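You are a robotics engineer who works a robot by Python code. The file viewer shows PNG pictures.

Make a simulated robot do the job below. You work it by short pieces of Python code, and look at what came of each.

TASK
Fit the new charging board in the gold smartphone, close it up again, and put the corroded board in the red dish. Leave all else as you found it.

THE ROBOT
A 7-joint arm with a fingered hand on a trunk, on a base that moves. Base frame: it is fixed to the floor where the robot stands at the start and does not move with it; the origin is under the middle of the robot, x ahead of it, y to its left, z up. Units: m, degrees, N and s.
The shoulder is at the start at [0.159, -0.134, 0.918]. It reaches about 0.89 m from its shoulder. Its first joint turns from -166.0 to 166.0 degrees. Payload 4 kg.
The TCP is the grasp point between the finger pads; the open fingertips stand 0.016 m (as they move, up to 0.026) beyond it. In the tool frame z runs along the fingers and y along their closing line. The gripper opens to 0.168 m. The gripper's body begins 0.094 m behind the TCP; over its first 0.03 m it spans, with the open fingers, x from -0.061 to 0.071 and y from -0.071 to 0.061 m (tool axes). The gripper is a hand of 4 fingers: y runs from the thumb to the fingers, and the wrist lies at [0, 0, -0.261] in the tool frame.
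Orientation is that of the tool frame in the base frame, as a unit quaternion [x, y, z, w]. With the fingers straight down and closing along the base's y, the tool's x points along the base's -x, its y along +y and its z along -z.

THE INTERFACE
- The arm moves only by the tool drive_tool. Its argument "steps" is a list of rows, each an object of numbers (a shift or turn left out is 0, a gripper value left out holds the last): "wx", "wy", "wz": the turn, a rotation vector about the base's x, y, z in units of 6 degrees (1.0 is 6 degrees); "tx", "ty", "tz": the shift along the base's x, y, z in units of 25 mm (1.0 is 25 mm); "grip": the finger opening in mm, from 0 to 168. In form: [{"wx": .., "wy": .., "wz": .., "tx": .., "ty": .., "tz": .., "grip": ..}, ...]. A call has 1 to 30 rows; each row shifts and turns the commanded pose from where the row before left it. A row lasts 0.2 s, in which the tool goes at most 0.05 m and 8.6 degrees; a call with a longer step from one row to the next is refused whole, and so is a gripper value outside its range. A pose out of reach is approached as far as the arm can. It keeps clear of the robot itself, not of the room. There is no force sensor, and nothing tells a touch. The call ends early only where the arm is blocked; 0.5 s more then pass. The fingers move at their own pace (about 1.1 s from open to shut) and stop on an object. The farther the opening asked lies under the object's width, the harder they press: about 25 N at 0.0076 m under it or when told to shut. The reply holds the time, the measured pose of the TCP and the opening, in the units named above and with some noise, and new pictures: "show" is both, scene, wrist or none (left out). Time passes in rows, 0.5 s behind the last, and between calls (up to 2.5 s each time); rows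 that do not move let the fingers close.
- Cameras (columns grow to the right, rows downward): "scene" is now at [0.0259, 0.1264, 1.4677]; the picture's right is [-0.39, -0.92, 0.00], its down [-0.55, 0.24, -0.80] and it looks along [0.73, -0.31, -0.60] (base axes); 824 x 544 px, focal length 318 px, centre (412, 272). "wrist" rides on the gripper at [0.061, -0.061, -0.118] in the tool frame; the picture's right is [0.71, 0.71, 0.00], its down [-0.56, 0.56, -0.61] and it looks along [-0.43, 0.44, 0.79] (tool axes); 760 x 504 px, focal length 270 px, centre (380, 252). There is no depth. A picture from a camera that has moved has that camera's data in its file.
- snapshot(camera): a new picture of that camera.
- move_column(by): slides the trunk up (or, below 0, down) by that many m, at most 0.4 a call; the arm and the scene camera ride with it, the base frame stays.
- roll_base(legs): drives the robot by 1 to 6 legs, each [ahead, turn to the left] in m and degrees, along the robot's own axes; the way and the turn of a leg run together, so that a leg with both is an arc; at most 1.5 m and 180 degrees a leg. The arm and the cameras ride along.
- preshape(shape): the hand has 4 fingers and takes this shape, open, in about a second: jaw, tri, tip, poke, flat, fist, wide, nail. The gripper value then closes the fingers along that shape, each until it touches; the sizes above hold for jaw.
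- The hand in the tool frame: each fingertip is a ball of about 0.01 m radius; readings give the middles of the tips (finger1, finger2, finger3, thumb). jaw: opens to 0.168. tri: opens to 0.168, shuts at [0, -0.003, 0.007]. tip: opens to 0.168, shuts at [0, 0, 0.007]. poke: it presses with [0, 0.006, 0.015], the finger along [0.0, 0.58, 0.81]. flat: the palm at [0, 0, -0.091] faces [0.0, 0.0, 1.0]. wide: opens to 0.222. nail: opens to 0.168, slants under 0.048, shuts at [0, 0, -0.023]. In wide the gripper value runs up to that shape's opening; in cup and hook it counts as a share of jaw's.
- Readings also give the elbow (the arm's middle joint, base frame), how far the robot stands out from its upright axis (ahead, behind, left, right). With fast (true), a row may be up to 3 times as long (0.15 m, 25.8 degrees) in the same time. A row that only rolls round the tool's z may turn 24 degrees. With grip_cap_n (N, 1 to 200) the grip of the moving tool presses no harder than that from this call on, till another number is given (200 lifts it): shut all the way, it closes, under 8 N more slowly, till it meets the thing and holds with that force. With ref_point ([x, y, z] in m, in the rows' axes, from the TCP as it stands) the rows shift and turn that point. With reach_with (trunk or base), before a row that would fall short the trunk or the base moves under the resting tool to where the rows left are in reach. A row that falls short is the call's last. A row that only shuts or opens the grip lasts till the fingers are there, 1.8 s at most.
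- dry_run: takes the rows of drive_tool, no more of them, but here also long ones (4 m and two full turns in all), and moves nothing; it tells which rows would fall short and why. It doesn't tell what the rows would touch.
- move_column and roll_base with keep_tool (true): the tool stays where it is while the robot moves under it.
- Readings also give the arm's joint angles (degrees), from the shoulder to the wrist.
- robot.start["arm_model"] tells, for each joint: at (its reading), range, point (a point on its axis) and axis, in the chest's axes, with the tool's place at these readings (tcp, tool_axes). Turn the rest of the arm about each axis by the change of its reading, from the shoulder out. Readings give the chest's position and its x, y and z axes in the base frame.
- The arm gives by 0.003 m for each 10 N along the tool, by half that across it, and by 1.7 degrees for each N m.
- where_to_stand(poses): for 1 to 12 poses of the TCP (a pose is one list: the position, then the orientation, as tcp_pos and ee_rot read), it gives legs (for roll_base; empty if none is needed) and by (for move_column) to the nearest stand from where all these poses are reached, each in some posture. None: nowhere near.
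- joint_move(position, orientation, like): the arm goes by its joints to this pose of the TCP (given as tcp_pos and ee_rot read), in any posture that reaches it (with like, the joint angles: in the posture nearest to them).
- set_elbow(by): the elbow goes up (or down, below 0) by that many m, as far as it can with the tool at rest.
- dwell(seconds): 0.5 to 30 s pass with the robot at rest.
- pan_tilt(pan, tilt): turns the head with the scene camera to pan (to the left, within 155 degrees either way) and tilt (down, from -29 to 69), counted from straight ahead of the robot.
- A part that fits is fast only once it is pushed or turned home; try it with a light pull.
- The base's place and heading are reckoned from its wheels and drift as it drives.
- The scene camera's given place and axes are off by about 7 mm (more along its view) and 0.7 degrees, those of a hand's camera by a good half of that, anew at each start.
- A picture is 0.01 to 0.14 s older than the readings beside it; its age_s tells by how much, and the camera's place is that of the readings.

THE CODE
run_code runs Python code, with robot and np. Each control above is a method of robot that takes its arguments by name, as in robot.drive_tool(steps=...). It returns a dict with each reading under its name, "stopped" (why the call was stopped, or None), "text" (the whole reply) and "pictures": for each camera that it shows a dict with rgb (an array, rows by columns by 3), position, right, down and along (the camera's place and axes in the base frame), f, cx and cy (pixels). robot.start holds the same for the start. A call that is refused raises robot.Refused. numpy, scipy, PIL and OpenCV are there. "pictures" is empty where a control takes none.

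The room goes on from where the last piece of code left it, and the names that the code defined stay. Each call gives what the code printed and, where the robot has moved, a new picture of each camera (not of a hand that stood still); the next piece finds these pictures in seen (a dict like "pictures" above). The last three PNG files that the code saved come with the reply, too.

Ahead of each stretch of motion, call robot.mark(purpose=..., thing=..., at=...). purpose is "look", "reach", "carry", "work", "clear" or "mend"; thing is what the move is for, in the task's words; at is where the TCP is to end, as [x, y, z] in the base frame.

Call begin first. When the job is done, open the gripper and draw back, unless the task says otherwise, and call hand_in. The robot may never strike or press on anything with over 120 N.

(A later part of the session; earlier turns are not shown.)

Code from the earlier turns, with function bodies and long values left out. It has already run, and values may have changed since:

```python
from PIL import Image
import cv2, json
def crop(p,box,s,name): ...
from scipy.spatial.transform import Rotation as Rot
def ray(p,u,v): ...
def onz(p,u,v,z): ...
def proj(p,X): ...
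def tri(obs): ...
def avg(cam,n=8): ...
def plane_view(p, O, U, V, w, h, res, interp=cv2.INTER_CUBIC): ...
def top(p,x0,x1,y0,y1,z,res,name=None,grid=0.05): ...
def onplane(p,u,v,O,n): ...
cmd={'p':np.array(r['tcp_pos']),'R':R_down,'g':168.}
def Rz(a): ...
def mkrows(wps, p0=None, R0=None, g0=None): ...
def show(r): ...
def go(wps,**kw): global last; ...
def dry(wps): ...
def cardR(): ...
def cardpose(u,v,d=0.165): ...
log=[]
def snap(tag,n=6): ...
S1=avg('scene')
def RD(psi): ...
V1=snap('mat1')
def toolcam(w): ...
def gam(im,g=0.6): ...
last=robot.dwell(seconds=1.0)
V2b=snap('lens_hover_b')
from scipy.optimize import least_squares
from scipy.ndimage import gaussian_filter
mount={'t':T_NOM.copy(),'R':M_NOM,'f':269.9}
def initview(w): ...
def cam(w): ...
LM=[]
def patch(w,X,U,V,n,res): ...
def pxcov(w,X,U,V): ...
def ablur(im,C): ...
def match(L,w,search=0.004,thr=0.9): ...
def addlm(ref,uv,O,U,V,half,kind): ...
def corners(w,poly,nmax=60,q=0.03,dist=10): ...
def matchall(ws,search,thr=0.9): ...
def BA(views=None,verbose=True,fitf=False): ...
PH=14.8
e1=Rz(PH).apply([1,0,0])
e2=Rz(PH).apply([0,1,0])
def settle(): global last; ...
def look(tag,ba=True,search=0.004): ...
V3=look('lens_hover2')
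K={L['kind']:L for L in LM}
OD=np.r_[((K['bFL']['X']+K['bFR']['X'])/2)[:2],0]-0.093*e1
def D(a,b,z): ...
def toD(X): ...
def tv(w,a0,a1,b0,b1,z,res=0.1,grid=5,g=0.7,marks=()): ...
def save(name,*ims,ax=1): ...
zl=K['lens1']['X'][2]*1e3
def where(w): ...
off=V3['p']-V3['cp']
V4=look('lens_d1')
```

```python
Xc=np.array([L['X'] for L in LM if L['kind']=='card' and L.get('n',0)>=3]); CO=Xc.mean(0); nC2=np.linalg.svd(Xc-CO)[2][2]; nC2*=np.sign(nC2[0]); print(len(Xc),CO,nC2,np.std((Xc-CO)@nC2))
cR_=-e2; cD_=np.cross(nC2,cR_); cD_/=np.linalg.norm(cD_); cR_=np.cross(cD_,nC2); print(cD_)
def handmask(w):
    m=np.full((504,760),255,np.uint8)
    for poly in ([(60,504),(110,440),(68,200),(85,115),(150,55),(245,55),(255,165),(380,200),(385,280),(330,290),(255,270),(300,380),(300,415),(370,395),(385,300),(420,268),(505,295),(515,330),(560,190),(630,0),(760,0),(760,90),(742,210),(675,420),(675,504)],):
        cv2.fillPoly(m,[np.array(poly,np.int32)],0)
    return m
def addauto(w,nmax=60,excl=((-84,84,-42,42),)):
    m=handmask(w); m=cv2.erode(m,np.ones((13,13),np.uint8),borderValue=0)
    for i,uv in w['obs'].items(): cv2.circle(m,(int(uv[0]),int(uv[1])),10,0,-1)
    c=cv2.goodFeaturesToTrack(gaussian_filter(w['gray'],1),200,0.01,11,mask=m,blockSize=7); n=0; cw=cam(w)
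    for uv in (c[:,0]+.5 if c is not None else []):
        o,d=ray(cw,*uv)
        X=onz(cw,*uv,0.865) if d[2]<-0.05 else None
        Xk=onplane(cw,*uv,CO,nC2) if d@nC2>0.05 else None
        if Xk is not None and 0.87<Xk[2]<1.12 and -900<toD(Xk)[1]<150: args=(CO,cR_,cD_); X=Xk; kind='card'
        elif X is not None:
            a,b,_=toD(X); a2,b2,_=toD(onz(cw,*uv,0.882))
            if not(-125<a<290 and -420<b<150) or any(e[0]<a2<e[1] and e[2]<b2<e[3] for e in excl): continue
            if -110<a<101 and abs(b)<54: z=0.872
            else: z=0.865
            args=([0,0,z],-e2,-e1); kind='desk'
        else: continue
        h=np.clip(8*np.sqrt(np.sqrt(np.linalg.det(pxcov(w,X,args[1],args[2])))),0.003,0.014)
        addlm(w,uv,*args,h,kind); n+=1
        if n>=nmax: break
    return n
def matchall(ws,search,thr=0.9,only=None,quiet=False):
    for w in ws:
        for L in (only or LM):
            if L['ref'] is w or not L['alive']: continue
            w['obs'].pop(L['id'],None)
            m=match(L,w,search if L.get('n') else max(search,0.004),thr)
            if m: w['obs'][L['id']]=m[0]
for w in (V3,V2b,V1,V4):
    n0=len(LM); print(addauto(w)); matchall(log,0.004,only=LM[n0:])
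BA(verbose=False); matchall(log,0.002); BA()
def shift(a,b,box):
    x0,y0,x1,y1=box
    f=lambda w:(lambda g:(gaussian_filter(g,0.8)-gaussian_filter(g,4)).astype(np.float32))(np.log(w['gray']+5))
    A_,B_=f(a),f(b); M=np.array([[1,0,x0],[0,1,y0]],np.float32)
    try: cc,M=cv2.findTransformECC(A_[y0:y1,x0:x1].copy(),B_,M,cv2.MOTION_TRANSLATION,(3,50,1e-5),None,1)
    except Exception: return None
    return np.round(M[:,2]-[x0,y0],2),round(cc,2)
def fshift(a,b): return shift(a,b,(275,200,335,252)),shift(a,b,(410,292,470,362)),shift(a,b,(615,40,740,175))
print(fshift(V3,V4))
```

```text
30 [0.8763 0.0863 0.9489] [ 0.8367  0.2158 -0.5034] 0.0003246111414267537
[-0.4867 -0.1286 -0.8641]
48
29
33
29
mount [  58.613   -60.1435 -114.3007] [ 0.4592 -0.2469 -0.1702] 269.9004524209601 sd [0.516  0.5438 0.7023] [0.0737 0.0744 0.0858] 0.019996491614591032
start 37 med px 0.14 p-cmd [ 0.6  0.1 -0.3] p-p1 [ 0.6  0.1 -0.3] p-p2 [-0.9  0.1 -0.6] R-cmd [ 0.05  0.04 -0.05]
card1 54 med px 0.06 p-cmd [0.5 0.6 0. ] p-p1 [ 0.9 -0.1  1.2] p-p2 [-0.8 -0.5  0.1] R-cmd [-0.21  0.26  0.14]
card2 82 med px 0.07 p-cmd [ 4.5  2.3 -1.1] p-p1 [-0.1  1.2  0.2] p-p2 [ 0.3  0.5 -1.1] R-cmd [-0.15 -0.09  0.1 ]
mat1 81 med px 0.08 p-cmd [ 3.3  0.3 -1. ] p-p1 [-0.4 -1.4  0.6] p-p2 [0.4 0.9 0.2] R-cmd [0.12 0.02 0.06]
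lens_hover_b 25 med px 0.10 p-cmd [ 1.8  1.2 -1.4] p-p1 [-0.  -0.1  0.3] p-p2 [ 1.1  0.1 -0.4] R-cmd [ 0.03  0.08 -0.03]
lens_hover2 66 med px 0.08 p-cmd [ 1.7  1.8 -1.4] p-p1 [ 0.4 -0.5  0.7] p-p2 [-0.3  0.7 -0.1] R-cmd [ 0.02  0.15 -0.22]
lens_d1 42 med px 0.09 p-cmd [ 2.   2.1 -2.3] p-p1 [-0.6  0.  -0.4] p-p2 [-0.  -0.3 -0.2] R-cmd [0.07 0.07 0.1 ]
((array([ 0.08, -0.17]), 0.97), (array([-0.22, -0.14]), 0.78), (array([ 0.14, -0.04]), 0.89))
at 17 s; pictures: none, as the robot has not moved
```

```python
def locate(w,search=0.003):
    # pose of one view against the fixed map
    for it,s in enumerate((search,0.0015)):
        for L in LM:
            if L['alive'] and L['ref'] is not w:
                w['obs'].pop(L['id'],None); m=match(L,w,s if L.get('n') else 0.004)
                if m: w['obs'][L['id']]=m[0]
        ids=[i for i in w['obs'] if LM[i].get('n',0)>=2]; X=np.array([LM[i]['X'] for i in ids]).reshape(-1,3); UV=np.array([w['obs'][i] for i in ids]).reshape(-1,2); R0=w['R']
        def fun(x):
            R=Rot.from_rotvec(x[3:]/200)*R0; p=x[:3]/1e3
            Y=mount['R'].inv().apply(R.inv().apply(X-p)-mount['t']) if len(X) else np.zeros((0,3))
            e=(np.stack([380+mount['f']*Y[:,0]/Y[:,2],252+mount['f']*Y[:,1]/Y[:,2]],1)-UV)/0.3
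            n=np.linalg.norm(e,axis=1,keepdims=True)+1e-9; e=e*np.sqrt(np.log1p(n**2/2)*2)/n
            return np.r_[e.ravel(),(p-w['p1'])/0.0009,(p-w['p2'])/0.0009,(R*w['R1'].inv()).as_rotvec(degrees=True)/0.12,(R*w['R2'].inv()).as_rotvec(degrees=True)/0.12]
        s_=least_squares(fun,np.r_[w['p']*1e3,0,0,0],diff_step=None); w['p']=s_.x[:3]/1e3; w['R']=Rot.from_rotvec(s_.x[3:]/200)*R0
    w['sd']=np.sqrt(np.diag(np.linalg.inv(s_.jac.T@s_.jac)))[:3]; w['nl']=len(ids)
def look(tag):
    settle(); w=snap(tag); initview(w); locate(w)
    e=(w['R']*w['cR'].inv()).as_rotvec(degrees=True)
    print(tag,'n',w['nl'],'sd',np.round(w['sd'],2),'TCP desk',np.round(toD(w['p']),2),'p-cmd',np.round((w['p']-w['cp'])*1e3,2),'R-cmd',np.round(e,2))
    return w
prev=V4
for dz in (3,1.5,1.5,1.5,1.5):
    go([dict(p=cmd['p']-[0,0,dz/1e3])])
    w=look('lens_d'); f=fshift(V4,w); print(f)
    if f[0] is None or np.linalg.norm(f[0][0])>0.25 or abs(w['tips'][3]-V4['tips'][3]).max()>0.0004: break
V5=w
crop(gam(w['rgb']),(280,170,500,370),6,'a.png');
```

```text
t 17.1 stopped None tcp [0.623, 0.0179, 0.8745] err mm [ 2.1  1.8 -2.5] rot err [0.07 0.09 0.06] open 0.0409 tips [0.0001, 0.0296, -0.0228] [-0.0004, -0.0305, -0.0225] q [64.3, -78.5, 59.2, 31.0, -33.8, 89.9, 33.1]
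lens_d n 32 sd [0.06 0.07 0.1 ] TCP desk [ 63.1   22.72 875.29] p-cmd [ 2.32  1.85 -1.69] R-cmd [0.09 0.08 0.09]
((array([ 0.02, -0.01]), 0.99), (array([-0.01,  0.03]), 0.98), (array([-0.03,  0.02]), 0.86))
t 17.6 stopped None tcp [0.6223, 0.016, 0.874] err mm [ 1.4 -0.1 -1.5] rot err [0.07 0.09 0.06] open 0.0409 tips [0.0001, 0.0296, -0.0228] [-0.0004, -0.0305, -0.0225] q [64.7, -78.8, 59.5, 30.7, -33.9, 89.9, 33.2]
lens_d n 30 sd [0.08 0.07 0.1 ] TCP desk [ 62.35  21.58 874.01] p-cmd [ 1.89  0.56 -1.47] R-cmd [0.1  0.06 0.05]
((array([-0.01,  0.03]), 0.99), (array([0.07, 0.11]), 0.97), (array([-0.18,  0.07]), 0.84))
t 18.0 stopped None tcp [0.6227, 0.017, 0.8702] err mm [ 1.8  0.9 -3.8] rot err [0.07 0.09 0.06] open 0.0409 tips [0.0001, 0.0296, -0.0228] [-0.0004, -0.0305, -0.0225] q [64.7, -78.9, 60.0, 30.3, -33.9, 89.9, 33.2]
lens_d n 25 sd [0.09 0.09 0.11] TCP desk [ 63.12  22.53 872.23] p-cmd [ 2.39  1.67 -1.75] R-cmd [0.13 0.08 0.1 ]
((array([0.01, 0.03]), 0.99), (array([-0.04,  0.03]), 0.95), (array([-0.2 ,  0.08]), 0.81))
t 18.6 stopped None tcp [0.6225, 0.0168, 0.8698] err mm [ 1.6  0.7 -2.7] rot err [0.07 0.09 0.06] open 0.0409 tips [0.0001, 0.0296, -0.0228] [-0.0004, -0.0305, -0.0225] q [64.8, -78.9, 60.1, 30.1, -33.9, 89.9, 33.2]
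lens_d n 26 sd [0.09 0.09 0.11] TCP desk [ 62.93  22.49 871.47] p-cmd [ 2.21  1.59 -1.  ] R-cmd [0.13 0.09 0.08]
((array([-0.01,  0.5 ]), 0.98), (array([-0.01,  0.03]), 0.95), (array([-0.2 ,  0.06]), 0.8))
at 19 s; pictures: scene, wrist, a.png
```

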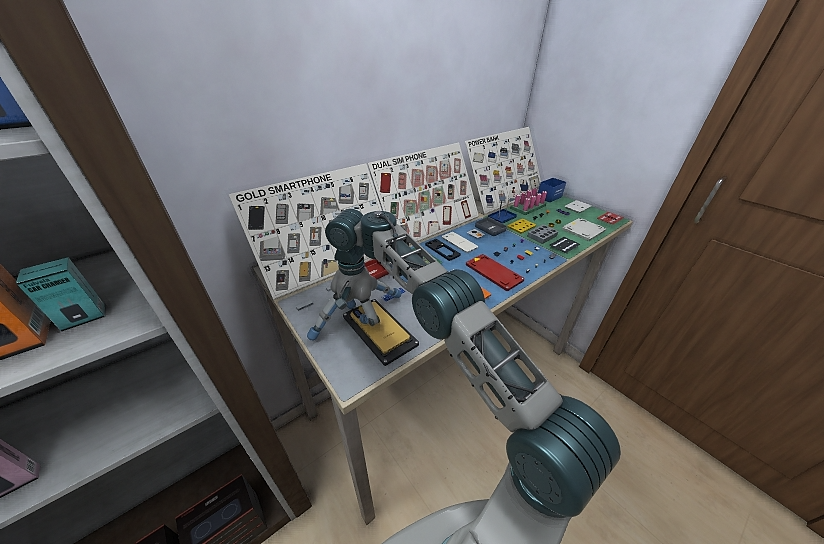

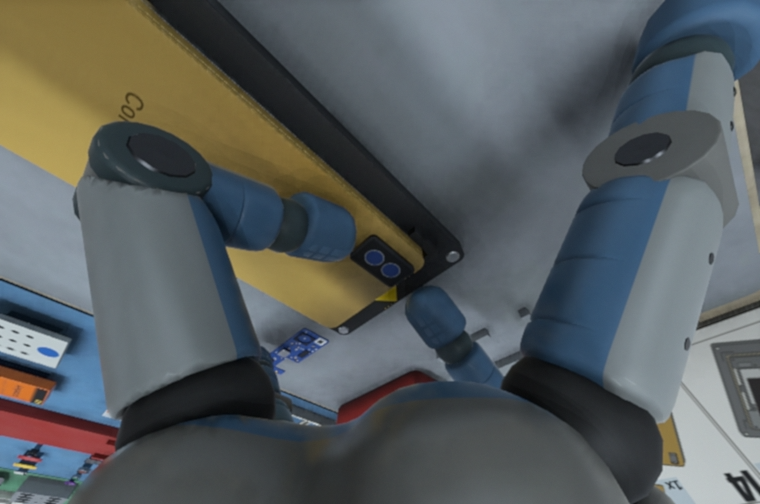

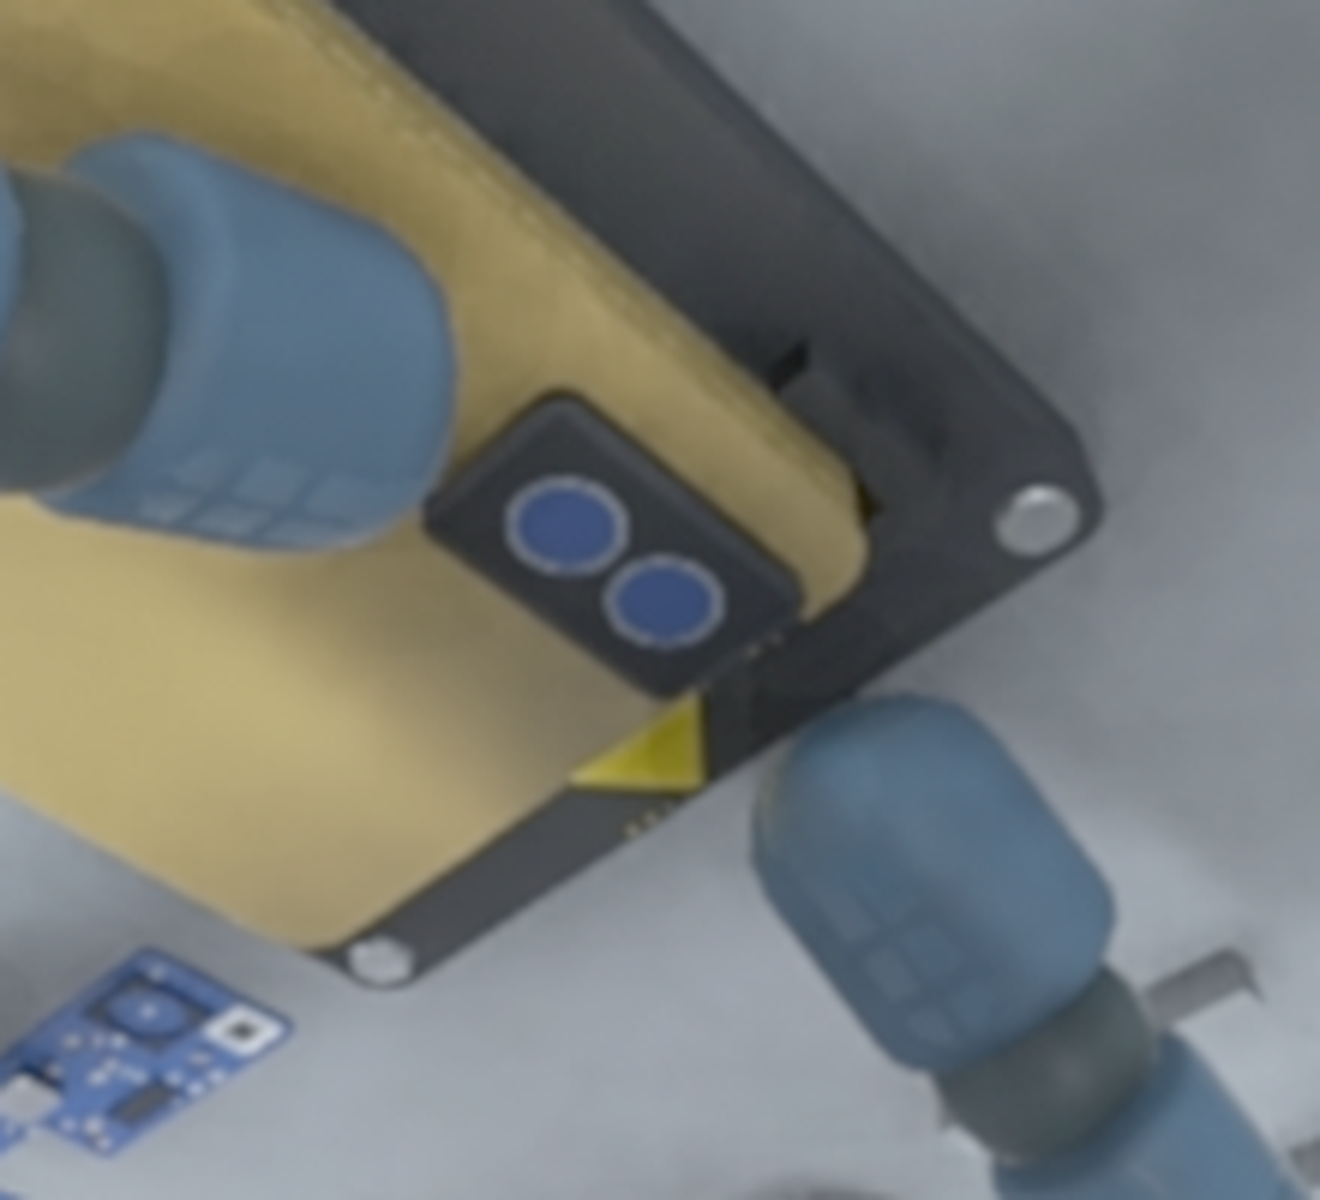

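```python
NAIL=11.8
go([dict(p=cmd['p']+np.array([0,0,0.0017])-0.0006*e1+0.0004*e2),dict(g=0)],grip_cap_n=8)
V6=look('lens_grip'); print(last['fingertips'])
crop(gam(V6['rgb']),(280,170,500,370),6,'a.png');
```

```text
t 20.5 stopped None tcp [0.6227, 0.0169, 0.8722] err mm [ 2.4  0.6 -2. ] rot err [0.07 0.09 0.06] open 0.0196 tips [0.0004, 0.0199, -0.0227] [0.0006, -0.0196, -0.0224] q [65.0, -79.2, 59.8, 30.3, -33.9, 89.9, 33.3]
lens_grip n 26 sd [0.09 0.08 0.11] TCP desk [ 62.2   23.01 872.46] p-cmd [ 2.05  1.66 -1.71] R-cmd [0.12 0.02 0.08]
[[0.1134, -0.0009, -0.0056], [0.0004, 0.0199, -0.0227], [-0.1147, -0.0001, -0.0048], [0.0006, -0.0196, -0.0224]]
at 20 s; pictures: scene, wrist, a.png
```

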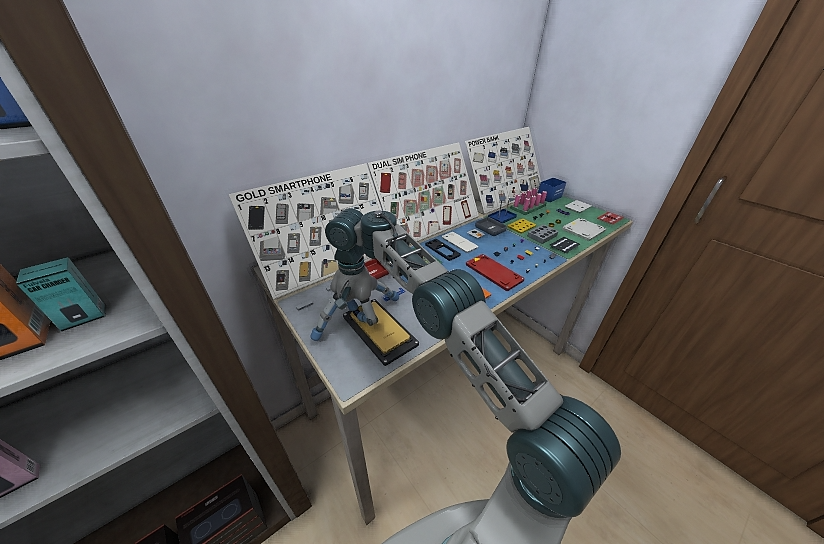

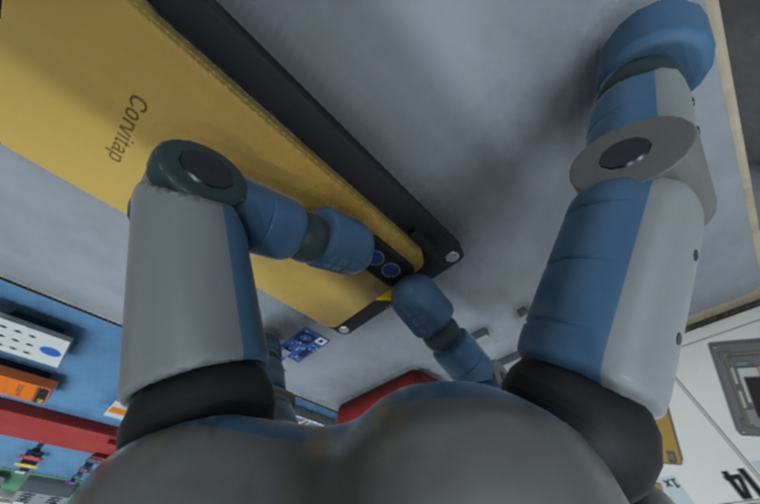

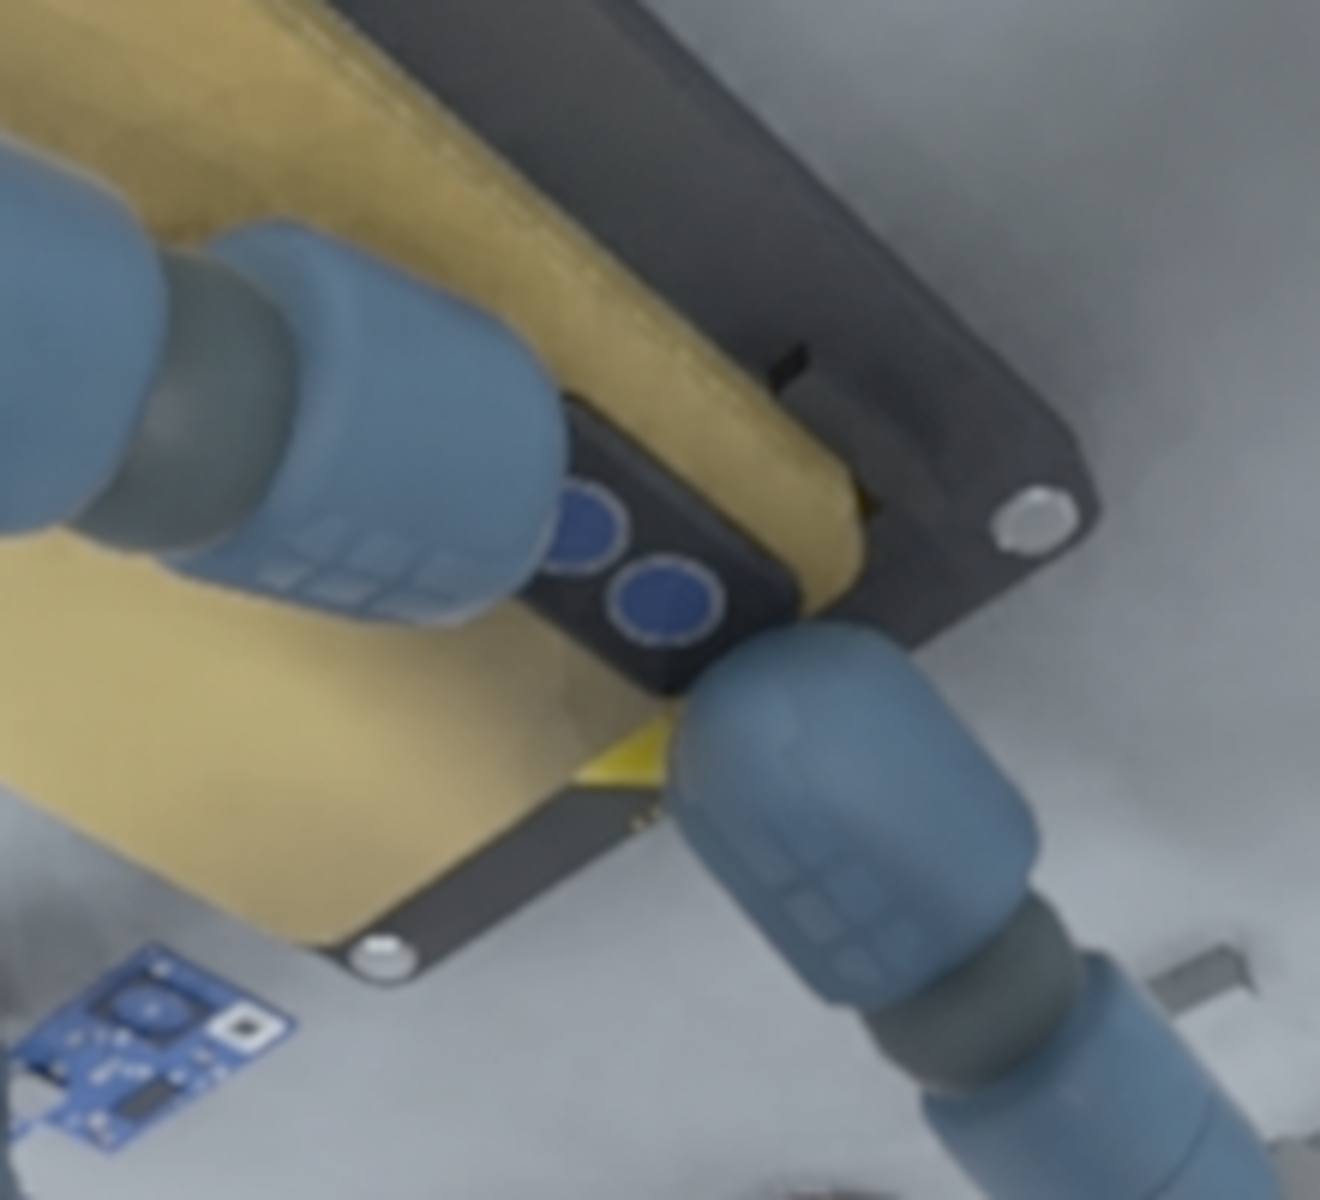

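```python
last=robot.dwell(seconds=0.5); show(last); print(last['fingertips'])
w=look('lens_grip2'); print(fshift(V6,w))
```

```text
t 21.0 stopped None tcp [0.6227, 0.0169, 0.8723] err mm [ 2.4  0.6 -1.9] rot err [0.07 0.09 0.06] open 0.0196 tips [0.0004, 0.0199, -0.0227] [0.0006, -0.0196, -0.0224] q [65.0, -79.2, 59.9, 30.3, -33.9, 89.9, 33.3]
[[0.1049, 0.0009, 0.0008], [0.0004, 0.0199, -0.0227], [-0.105, 0.0001, 0.0], [0.0006, -0.0196, -0.0224]]
lens_grip2 n 25 sd [0.09 0.08 0.11] TCP desk [ 62.19  22.99 872.49] p-cmd [ 2.05  1.65 -1.68] R-cmd [0.13 0.03 0.08]
((array([ 0.01, -0.03]), 0.99), (array([ 0.  , -0.01]), 1.0), (array([0.98, 4.98]), 0.39))
at 21 s; pictures: scene, wrist
```

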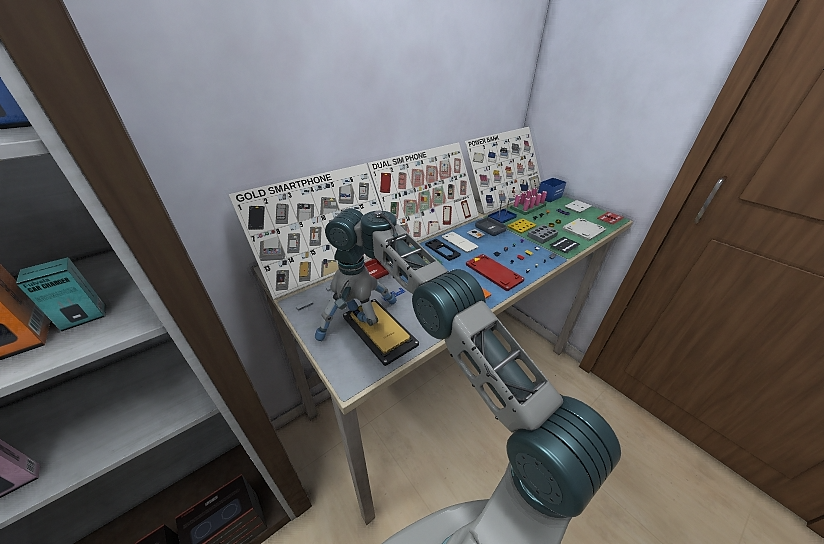

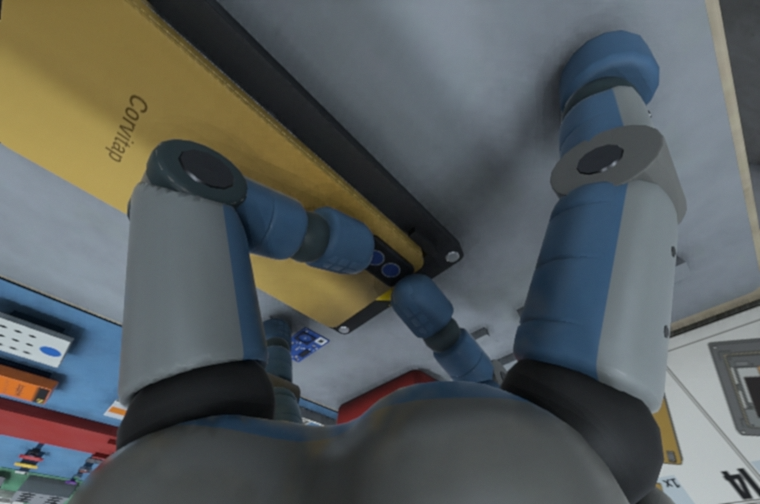

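```python
go([dict(g=16.5),dict(n=3)],grip_cap_n=200); print(last['fingertips'])
w=look('lens_grip3'); 
last=robot.dwell(seconds=0.5); show(last); print(last['fingertips'])
```

```text
t 21.9 stopped None tcp [0.6225, 0.0174, 0.8732] err mm [ 2.2  1.1 -1. ] rot err [0.07 0.09 0.06] open 0.0195 tips [0.0004, 0.0199, -0.0227] [0.0006, -0.0196, -0.0224] q [64.9, -79.1, 59.6, 30.5, -33.9, 89.9, 33.3]
[[0.1021, 0.0002, 0.0029], [0.0004, 0.0199, -0.0227], [-0.1022, -0.0001, 0.0033], [0.0006, -0.0196, -0.0224]]
lens_grip3 n 29 sd [0.08 0.1  0.11] TCP desk [ 62.    23.03 873.69] p-cmd [ 1.86  1.64 -0.48] R-cmd [ 0.09 -0.02  0.08]
t 22.4 stopped None tcp [0.6225, 0.0174, 0.8732] err mm [ 2.2  1.1 -1. ] rot err [0.07 0.09 0.06] open 0.0195 tips [0.0004, 0.0199, -0.0227] [0.0006, -0.0196, -0.0224] q [64.9, -79.1, 59.6, 30.5, -33.9, 89.9, 33.3]
[[0.1021, 0.0002, 0.0029], [0.0004, 0.0199, -0.0227], [-0.1022, -0.0001, 0.0033], [0.0006, -0.0196, -0.0224]]
at 22 s; pictures: scene, wrist
```

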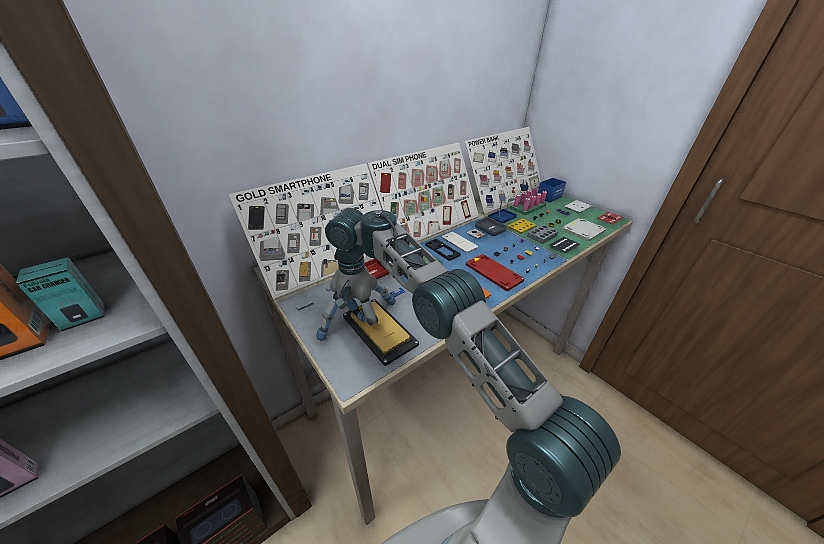

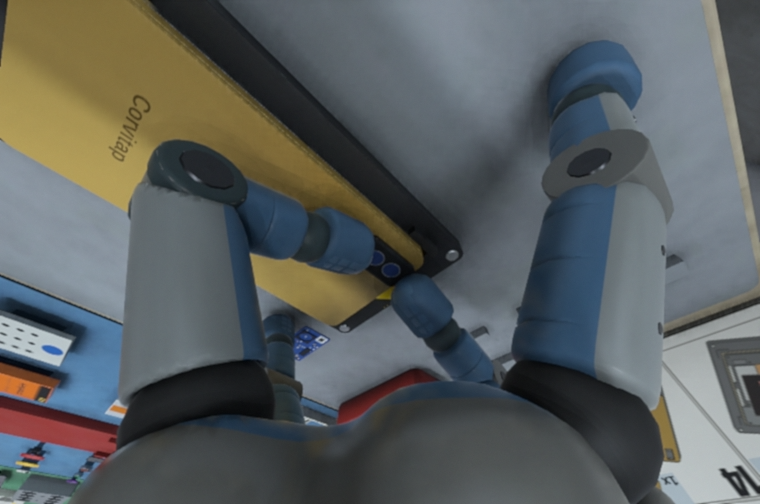

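```python
robot.mark(purpose='carry',thing='camera lens cover of the gold smartphone',at=list(map(float,D(62,110,870))))
go([dict(p=cmd['p']+[0,0,0.008],step=0.004),dict(p=cmd['p']+[0,0,0.032],step=0.008)]); print(last['fingertips'])
V7=look('lens_up')
crop(gam(V7['rgb']),(280,170,500,370),6,'a.png');
```

```text
t 23.8 stopped None tcp [0.6238, 0.0164, 0.9046] err mm [ 3.5  0.1 -1.6] rot err [0.07 0.09 0.06] open 0.0195 tips [0.0004, 0.0199, -0.0227] [0.0006, -0.0196, -0.0224] q [59.7, -73.6, 51.9, 38.3, -32.3, 89.8, 31.5]
[[0.0994, 0.0001, 0.0059], [0.0004, 0.0199, -0.0227], [-0.0989, 0.0007, 0.0042], [0.0006, -0.0196, -0.0224]]
lens_up n 66 sd [0.07 0.08 0.09] TCP desk [ 62.48  22.5  905.52] p-cmd [ 2.45  1.25 -0.65] R-cmd [0.03 0.17 0.05]
at 24 s; pictures: scene, wrist, a.png
```

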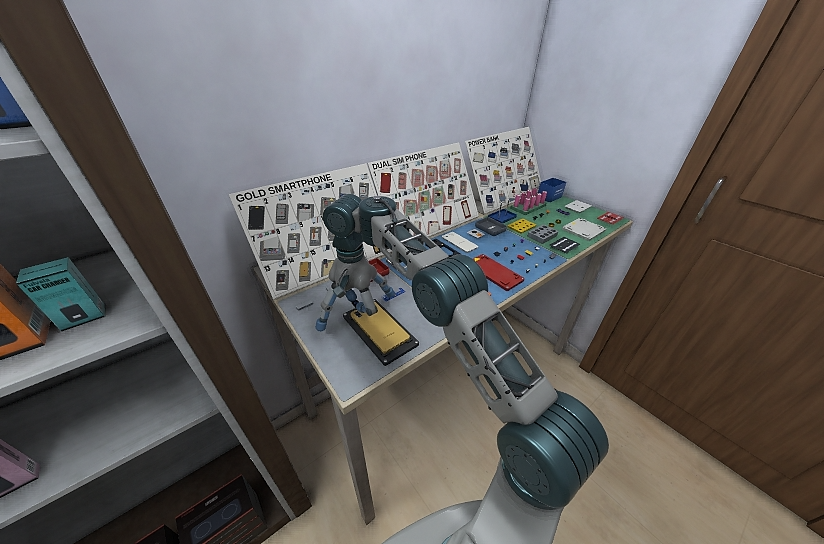

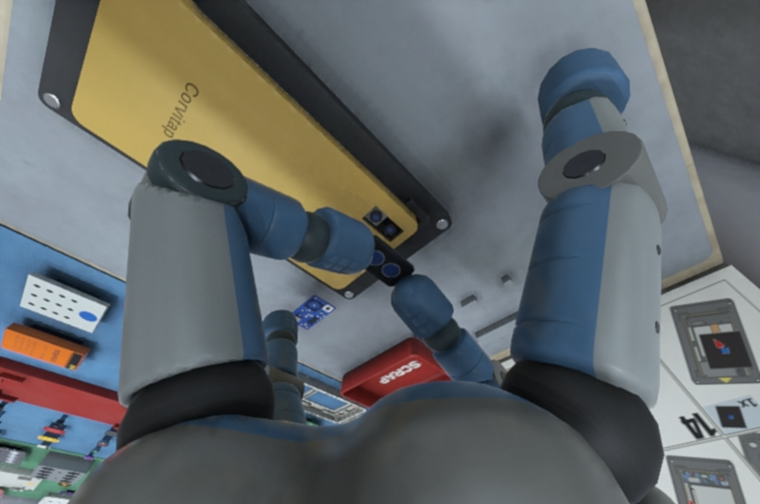

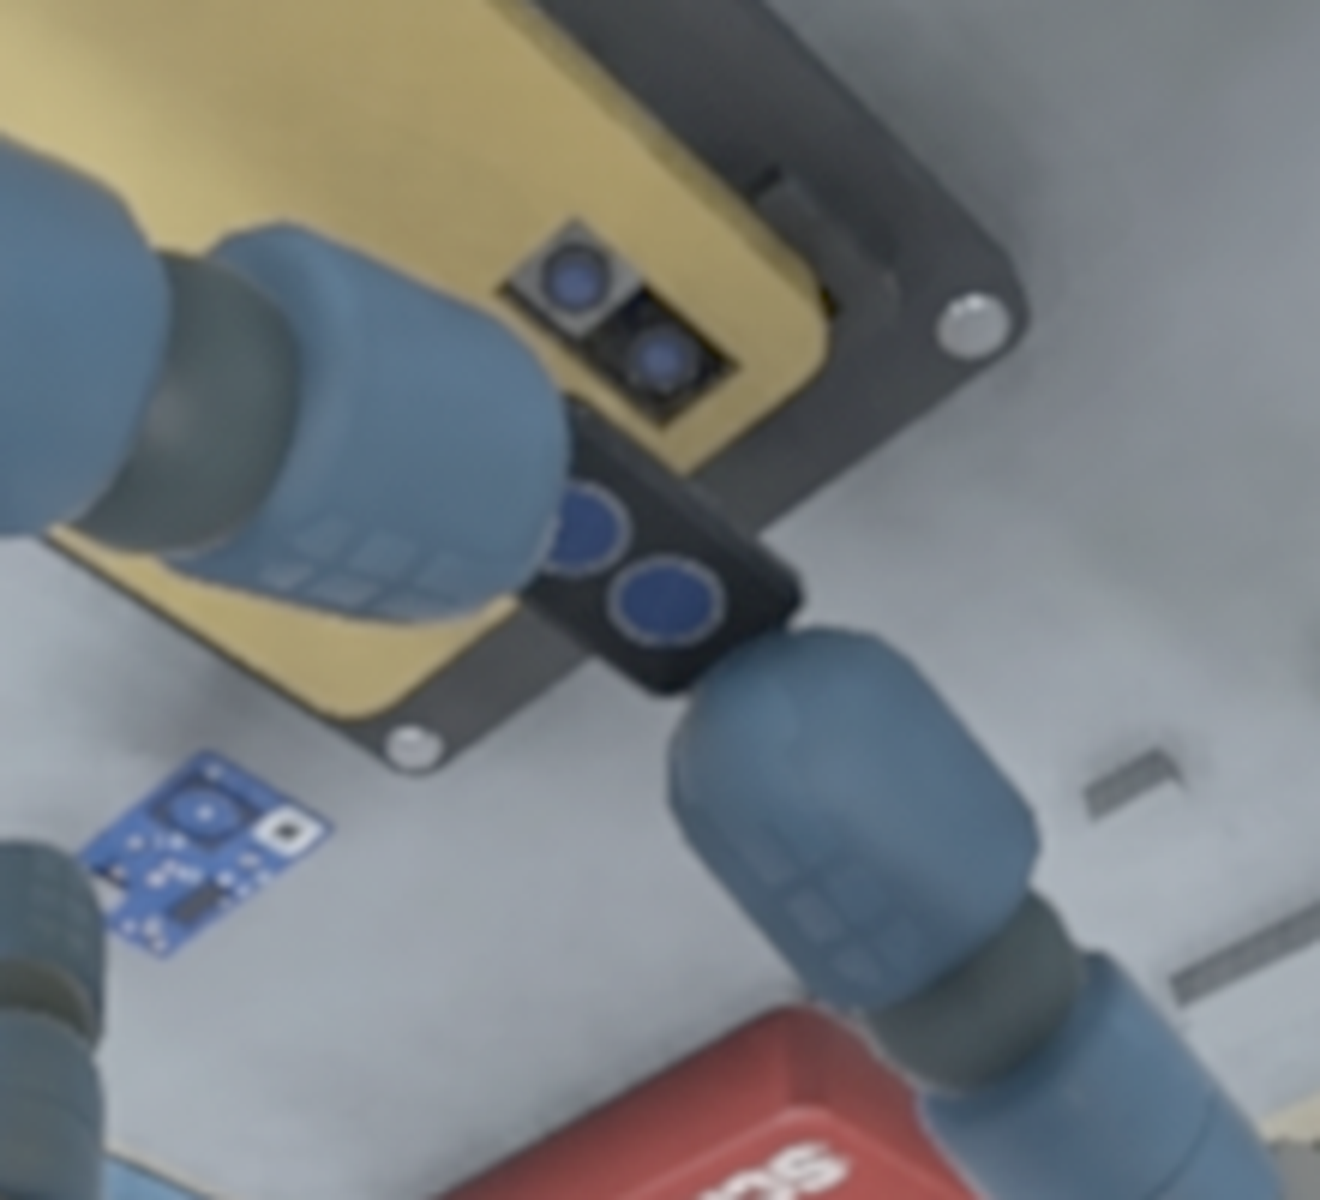

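```python
for L in LM:
    if L['kind'] in('lens1','lens2'): L['alive']=False
go([dict(n=3)],grip_cap_n=2); print(last['fingertips'])
settle(); last=robot.dwell(seconds=0.5); show(last); print(last['fingertips'])
```

```text
t 24.9 stopped None tcp [0.6238, 0.0167, 0.9044] err mm [ 3.5  0.4 -1.8] rot err [0.07 0.09 0.06] open 0.0199 tips [0.0001, 0.0203, -0.0238] [-0.0002, -0.0197, -0.0217] q [59.7, -73.6, 52.0, 38.2, -32.3, 89.9, 31.5]
[[0.1083, -0.0001, -0.0015], [0.0001, 0.0203, -0.0238], [-0.1083, 0.0006, -0.0008], [-0.0002, -0.0197, -0.0217]]
t 25.4 stopped None tcp [0.6238, 0.0167, 0.9044] err mm [ 3.5  0.4 -1.8] rot err [0.07 0.09 0.06] open 0.0196 tips [0.0005, 0.0201, -0.023] [-0.0002, -0.0197, -0.0217] q [59.7, -73.6, 52.0, 38.2, -32.3, 89.9, 31.5]
[[0.1142, 0.0004, -0.0039], [0.0005, 0.0201, -0.023], [-0.1165, 0.0003, -0.0051], [-0.0002, -0.0197, -0.0217]]
at 25 s; pictures: scene, wrist
```

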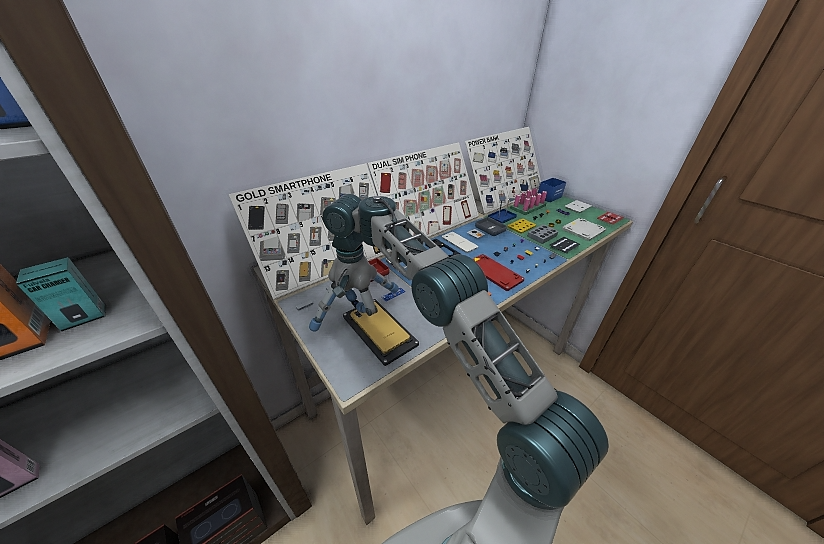

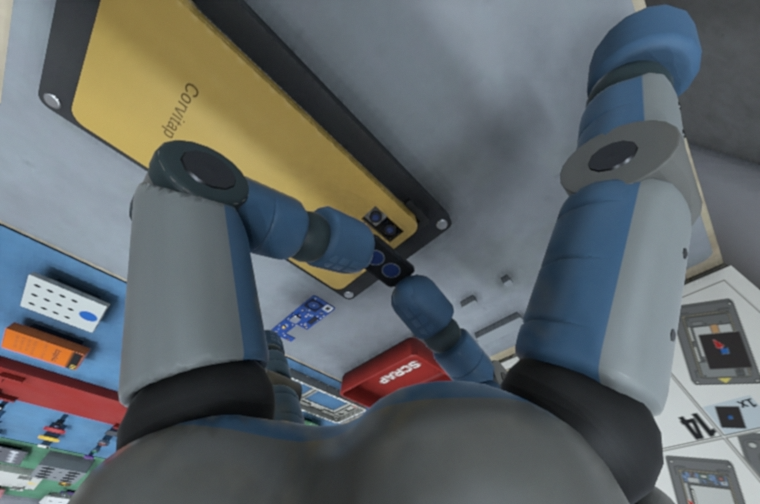

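```python
V8=look('lens_up2'); n0=len(LM); addauto(V8); matchall(log,0.004,only=LM[n0:]); BA(verbose=False)
for L in LM:
    if L['kind'] in('bFL','bFR','newboard','tri','rest') and L.get('n'): print(L['kind'],L['n'],toD(L['X']))
print(mount['t'])
save('a.png',tv(S1,-140,290,-330,170,862,0.4,20,g=0.9))
save('b.png',tv(V8,-60,290,-330,170,862,0.35,20))
save('c.png',tv(V2b,65,120,-150,-65,863,0.07,5))
```

```text
lens_up2 n 55 sd [0.07 0.1  0.12] TCP desk [ 62.43  22.81 905.44] p-cmd [ 2.33  1.53 -0.73] R-cmd [0.01 0.15 0.05]
bFR 2 [ 93.1641 -45.6664 871.8286]
bFL 10 [ 93.0015  44.8463 871.8335]
rest 2 [199.1268  88.5763 865.8432]
newboard 12 [ 98.2017 -80.052  862.3351]
newboard 3 [  84.9336 -109.9633  865.0525]
newboard 12 [ 85.3225 -85.3566 862.6419]
newboard 8 [  98.1007 -102.4271  862.1025]
[ 0.0589 -0.0604 -0.1142]
at 25 s; pictures: a.png, b.png, c.png
```

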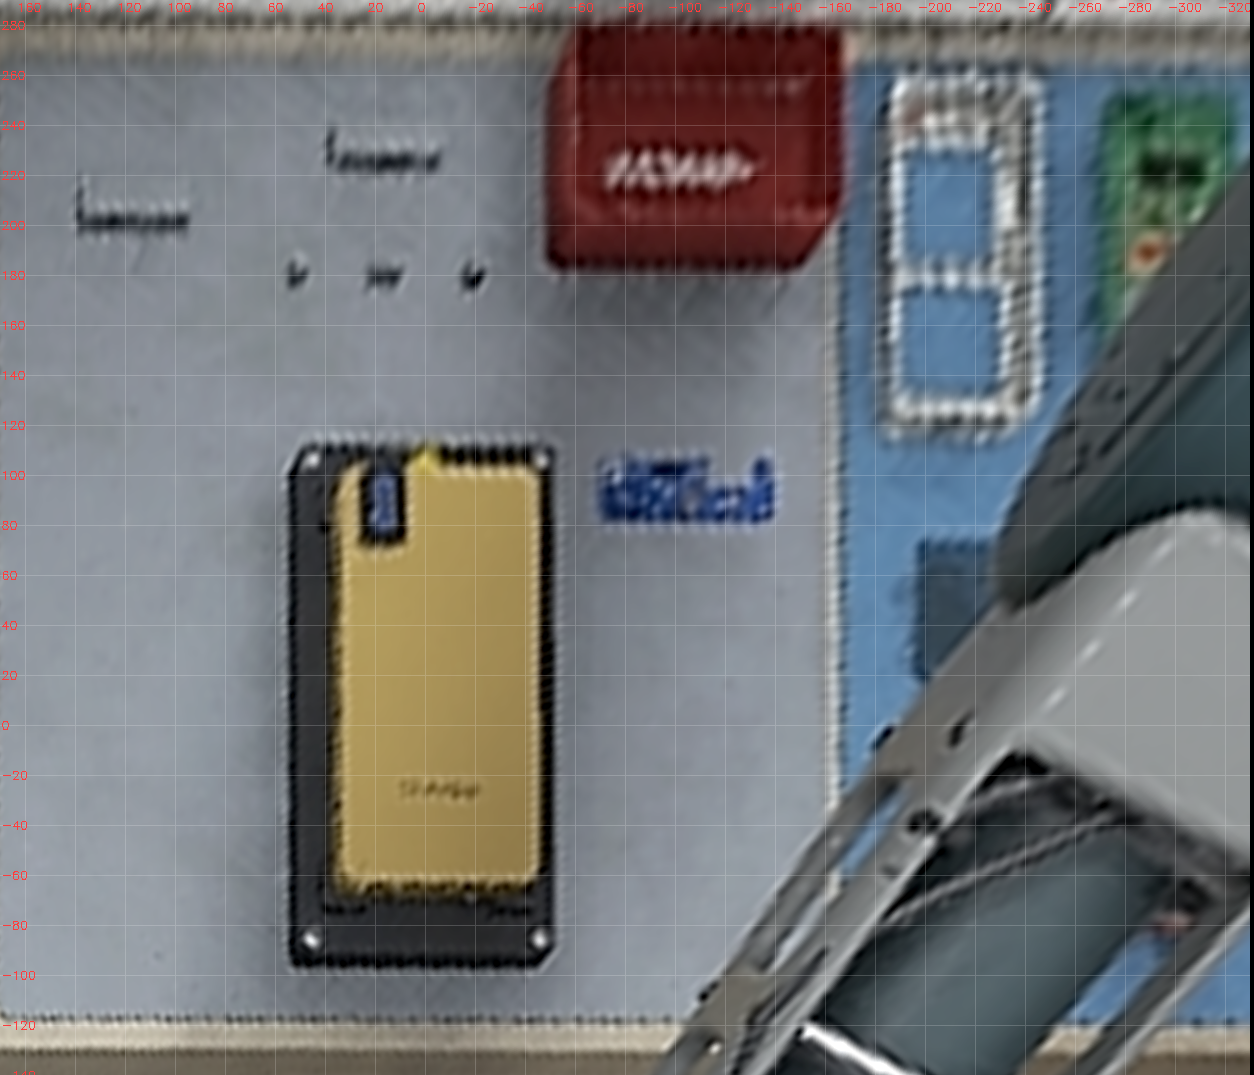

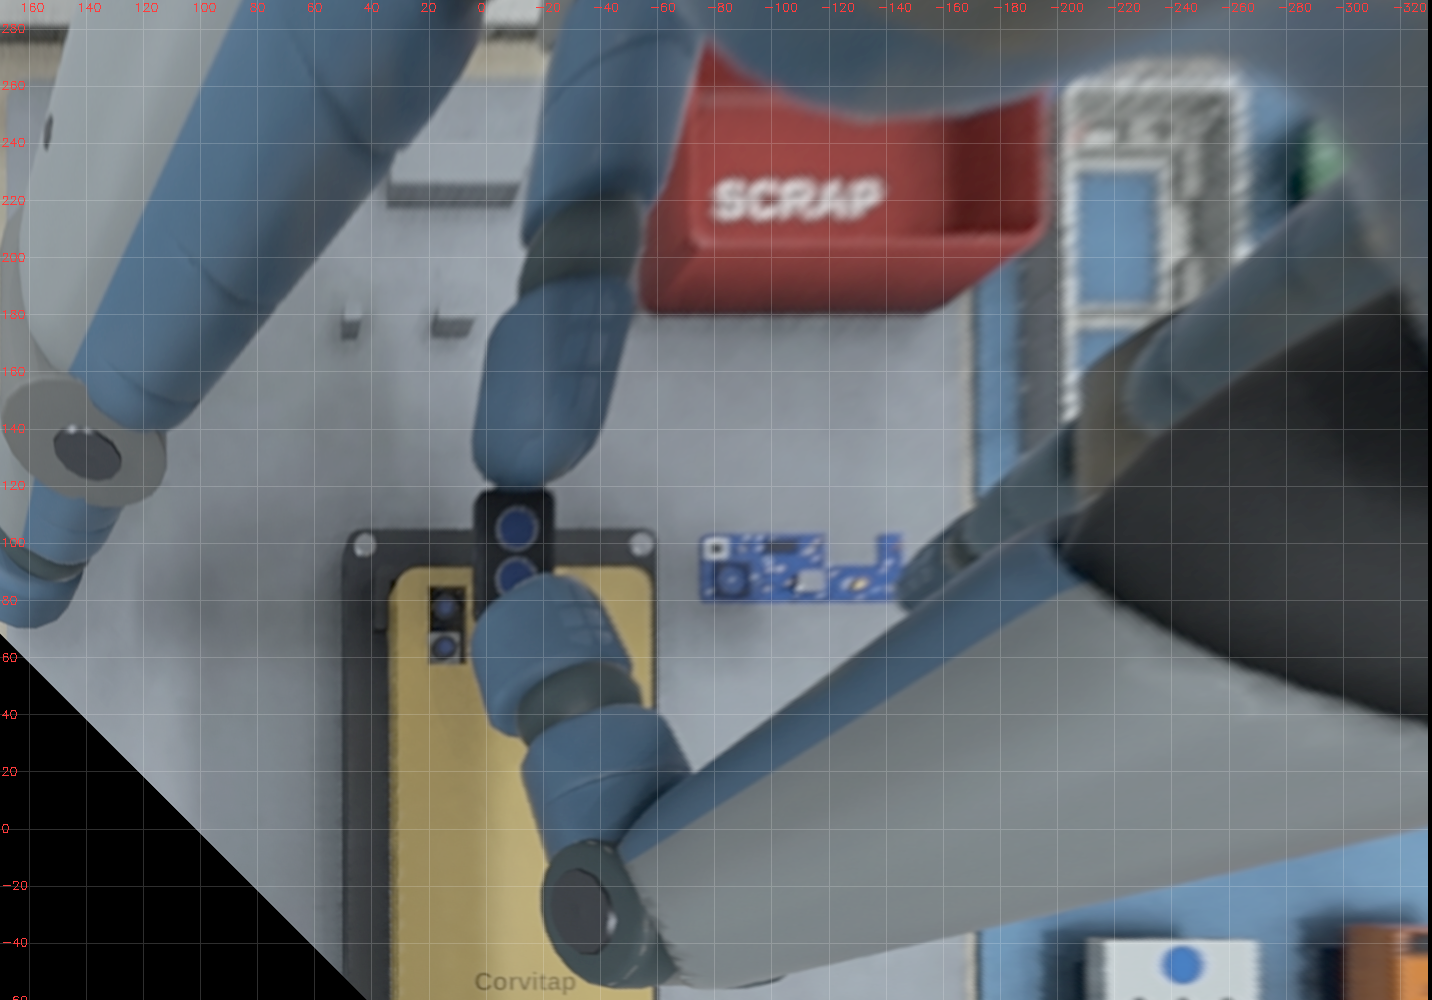

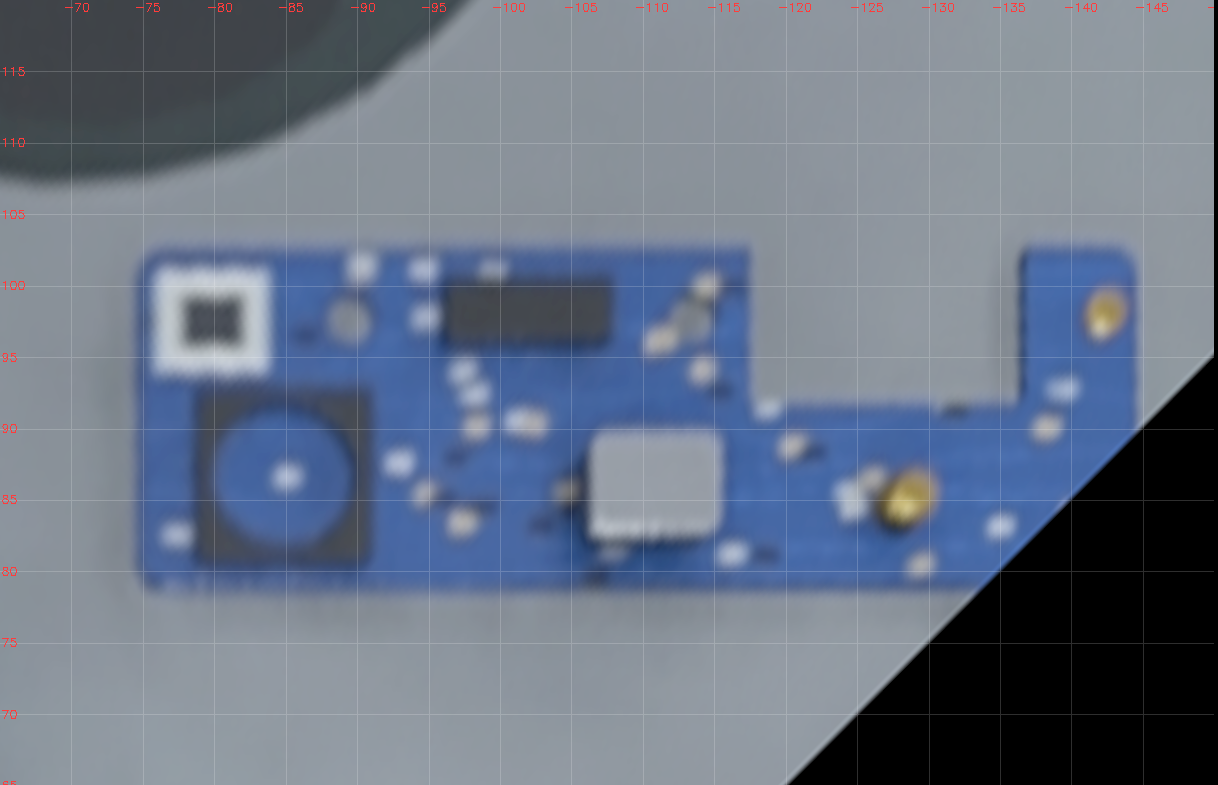

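```python
def zscan(ws,a,b,half,z0,z1,dz=0.25,hb=None):
    zs=np.arange(z0,z1,dz); sc=[]
    hb=hb or half; res=max(half,hb)/20
    for z in zs:
        ps=[cv2.cvtColor(plane_view(cam(w),D(a+half,b+hb,z),-e2,-e1,2*hb/1e3,2*half/1e3,res/1e3),cv2.COLOR_RGB2GRAY).astype(float) for w in ws]
        ps=[gaussian_filter(p,0.4/res)-gaussian_filter(p,2.5/res) for p in ps]; ps=[(p-p.mean()).ravel()/np.linalg.norm(p-p.mean()) for p in ps]
        C=np.array(ps)@np.array(ps).T; sc.append((C.sum()-len(ws))/(len(ws)*(len(ws)-1)))
    sc=np.array(sc); i=int(sc.argmax()); z=zs[i]
    if 0<i<len(zs)-1: z+=dz*(sc[i-1]-sc[i+1])/(2*(sc[i-1]+sc[i+1]-2*sc[i]))
    return round(z,2),round(sc[i],2)
print('logo',zscan([V2b,V3,V7],-45,8,5,878,890))
print('lens',zscan([V1,V3,V4],66,23,7,880,890))
print('tri',zscan([V1,V3,V7],92,0,4,865,878))
print('board',zscan([V2b,V7,V8],97,-85,6,858,868))
print('V5',toD(V5['p']),'V6',toD(V6['p']),[ (w['tag'],toD(w['p']).round(2)) for w in log[-6:]])
import inspect,types
MAPFIX={L['id']:L['X'].copy() for L in LM if L.get('n',0)>=3}
MOUNT0=dict(mount)
def triall():
    # place the landmarks that are not yet fixed, from the located views
    for L in LM:
        if L['id'] in MAPFIX or not L['alive']: continue
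        ob=[(cam(w),*w['obs'][L['id']]) for w in log if L['id'] in w['obs'] and w.get('nl',99)>=8]
        if len(ob)<2: continue
        dirs=np.array([ray(*o)[1] for o in ob]); 
        if np.degrees(np.arccos(min(1,(dirs@dirs.T).min())))<8: continue
        X,e=tri(ob); e=np.linalg.norm(e,axis=1)
        if np.median(e)<0.35 and np.linalg.norm(X-L['X'])<0.03: L['X']=X; L['n']=len(ob)
print(len(MAPFIX))
```

```text
logo (np.float64(883.61), np.float64(0.85))
lens (np.float64(885.88), np.float64(0.97))
tri (np.float64(872.12), np.float64(0.55))
board (np.float64(862.62), np.float64(0.96))
V5 [ 62.6257  22.2606 871.1487] V6 [ 61.8476  22.804  872.2455] [('lens_d', array([ 62.63,  22.26, 871.15])), ('lens_grip', array([ 61.85,  22.8 , 872.25])), ('lens_grip2', array([ 61.84,  22.79, 872.28])), ('lens_grip3', array([ 61.69,  22.86, 873.48])), ('lens_up', array([ 62.13,  22.27, 905.01])), ('lens_up2', array([ 62.1 ,  22.53, 905.05]))]
124
at 25 s; pictures: none, as the robot has not moved
```

```python
MAT=861.2
def offs(w): return w['p']-w['cp']
robot.mark(purpose='carry',thing='camera lens cover of the gold smartphone',at=list(map(float,D(135,0,851))))
off=np.array([0.002,0.0014,-0.0018])
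go([dict(p=D(135,0,890)-off,step=0.025),dict(p=D(135,0,866)-off,step=0.012)]); print(last['fingertips'])
U0=look('lens_low')
go([dict(p=cmd['p']-[0,0,0.006],step=0.003)]); print(last['fingertips'])
U1=look('lens_low1')
```

```text
t 27.1 stopped None tcp [0.6986, 0.0139, 0.8658] err mm [ 2.  1. -2.] rot err [0.   0.   0.06] open 0.0196 tips [0.0005, 0.0201, -0.023] [-0.0002, -0.0197, -0.0217] q [40.7, -50.4, 61.8, 28.2, -27.2, 90.1, 22.1]
[[0.114, -0.0002, -0.0067], [0.0005, 0.0201, -0.023], [-0.1178, 0.0003, -0.0073], [-0.0002, -0.0197, -0.0217]]
lens_low n 5 sd [0.19 0.13 0.24] TCP desk [134.76  -0.59 866.07] p-cmd [ 1.91  0.77 -1.73] R-cmd [ 0.04 -0.    0.01]
t 27.7 stopped None tcp [0.6978, 0.0137, 0.8624] err mm [1.2 0.8 0.6] rot err [ 0.34 -0.12  0.06] open 0.0196 tips [0.0005, 0.0201, -0.023] [-0.0002, -0.0197, -0.0217] q [41.3, -50.9, 62.1, 28.2, -27.4, 89.5, 22.2]
[[0.1158, -0.0001, -0.0074], [0.0005, 0.0201, -0.023], [-0.1187, -0.0011, -0.008], [-0.0002, -0.0197, -0.0217]]
lens_low1 n 6 sd [0.12 0.09 0.22] TCP desk [135.01  -0.92 863.07] p-cmd [2.25 0.51 1.27] R-cmd [ 0.38 -0.16  0.07]
at 28 s; pictures: scene, wrist
```

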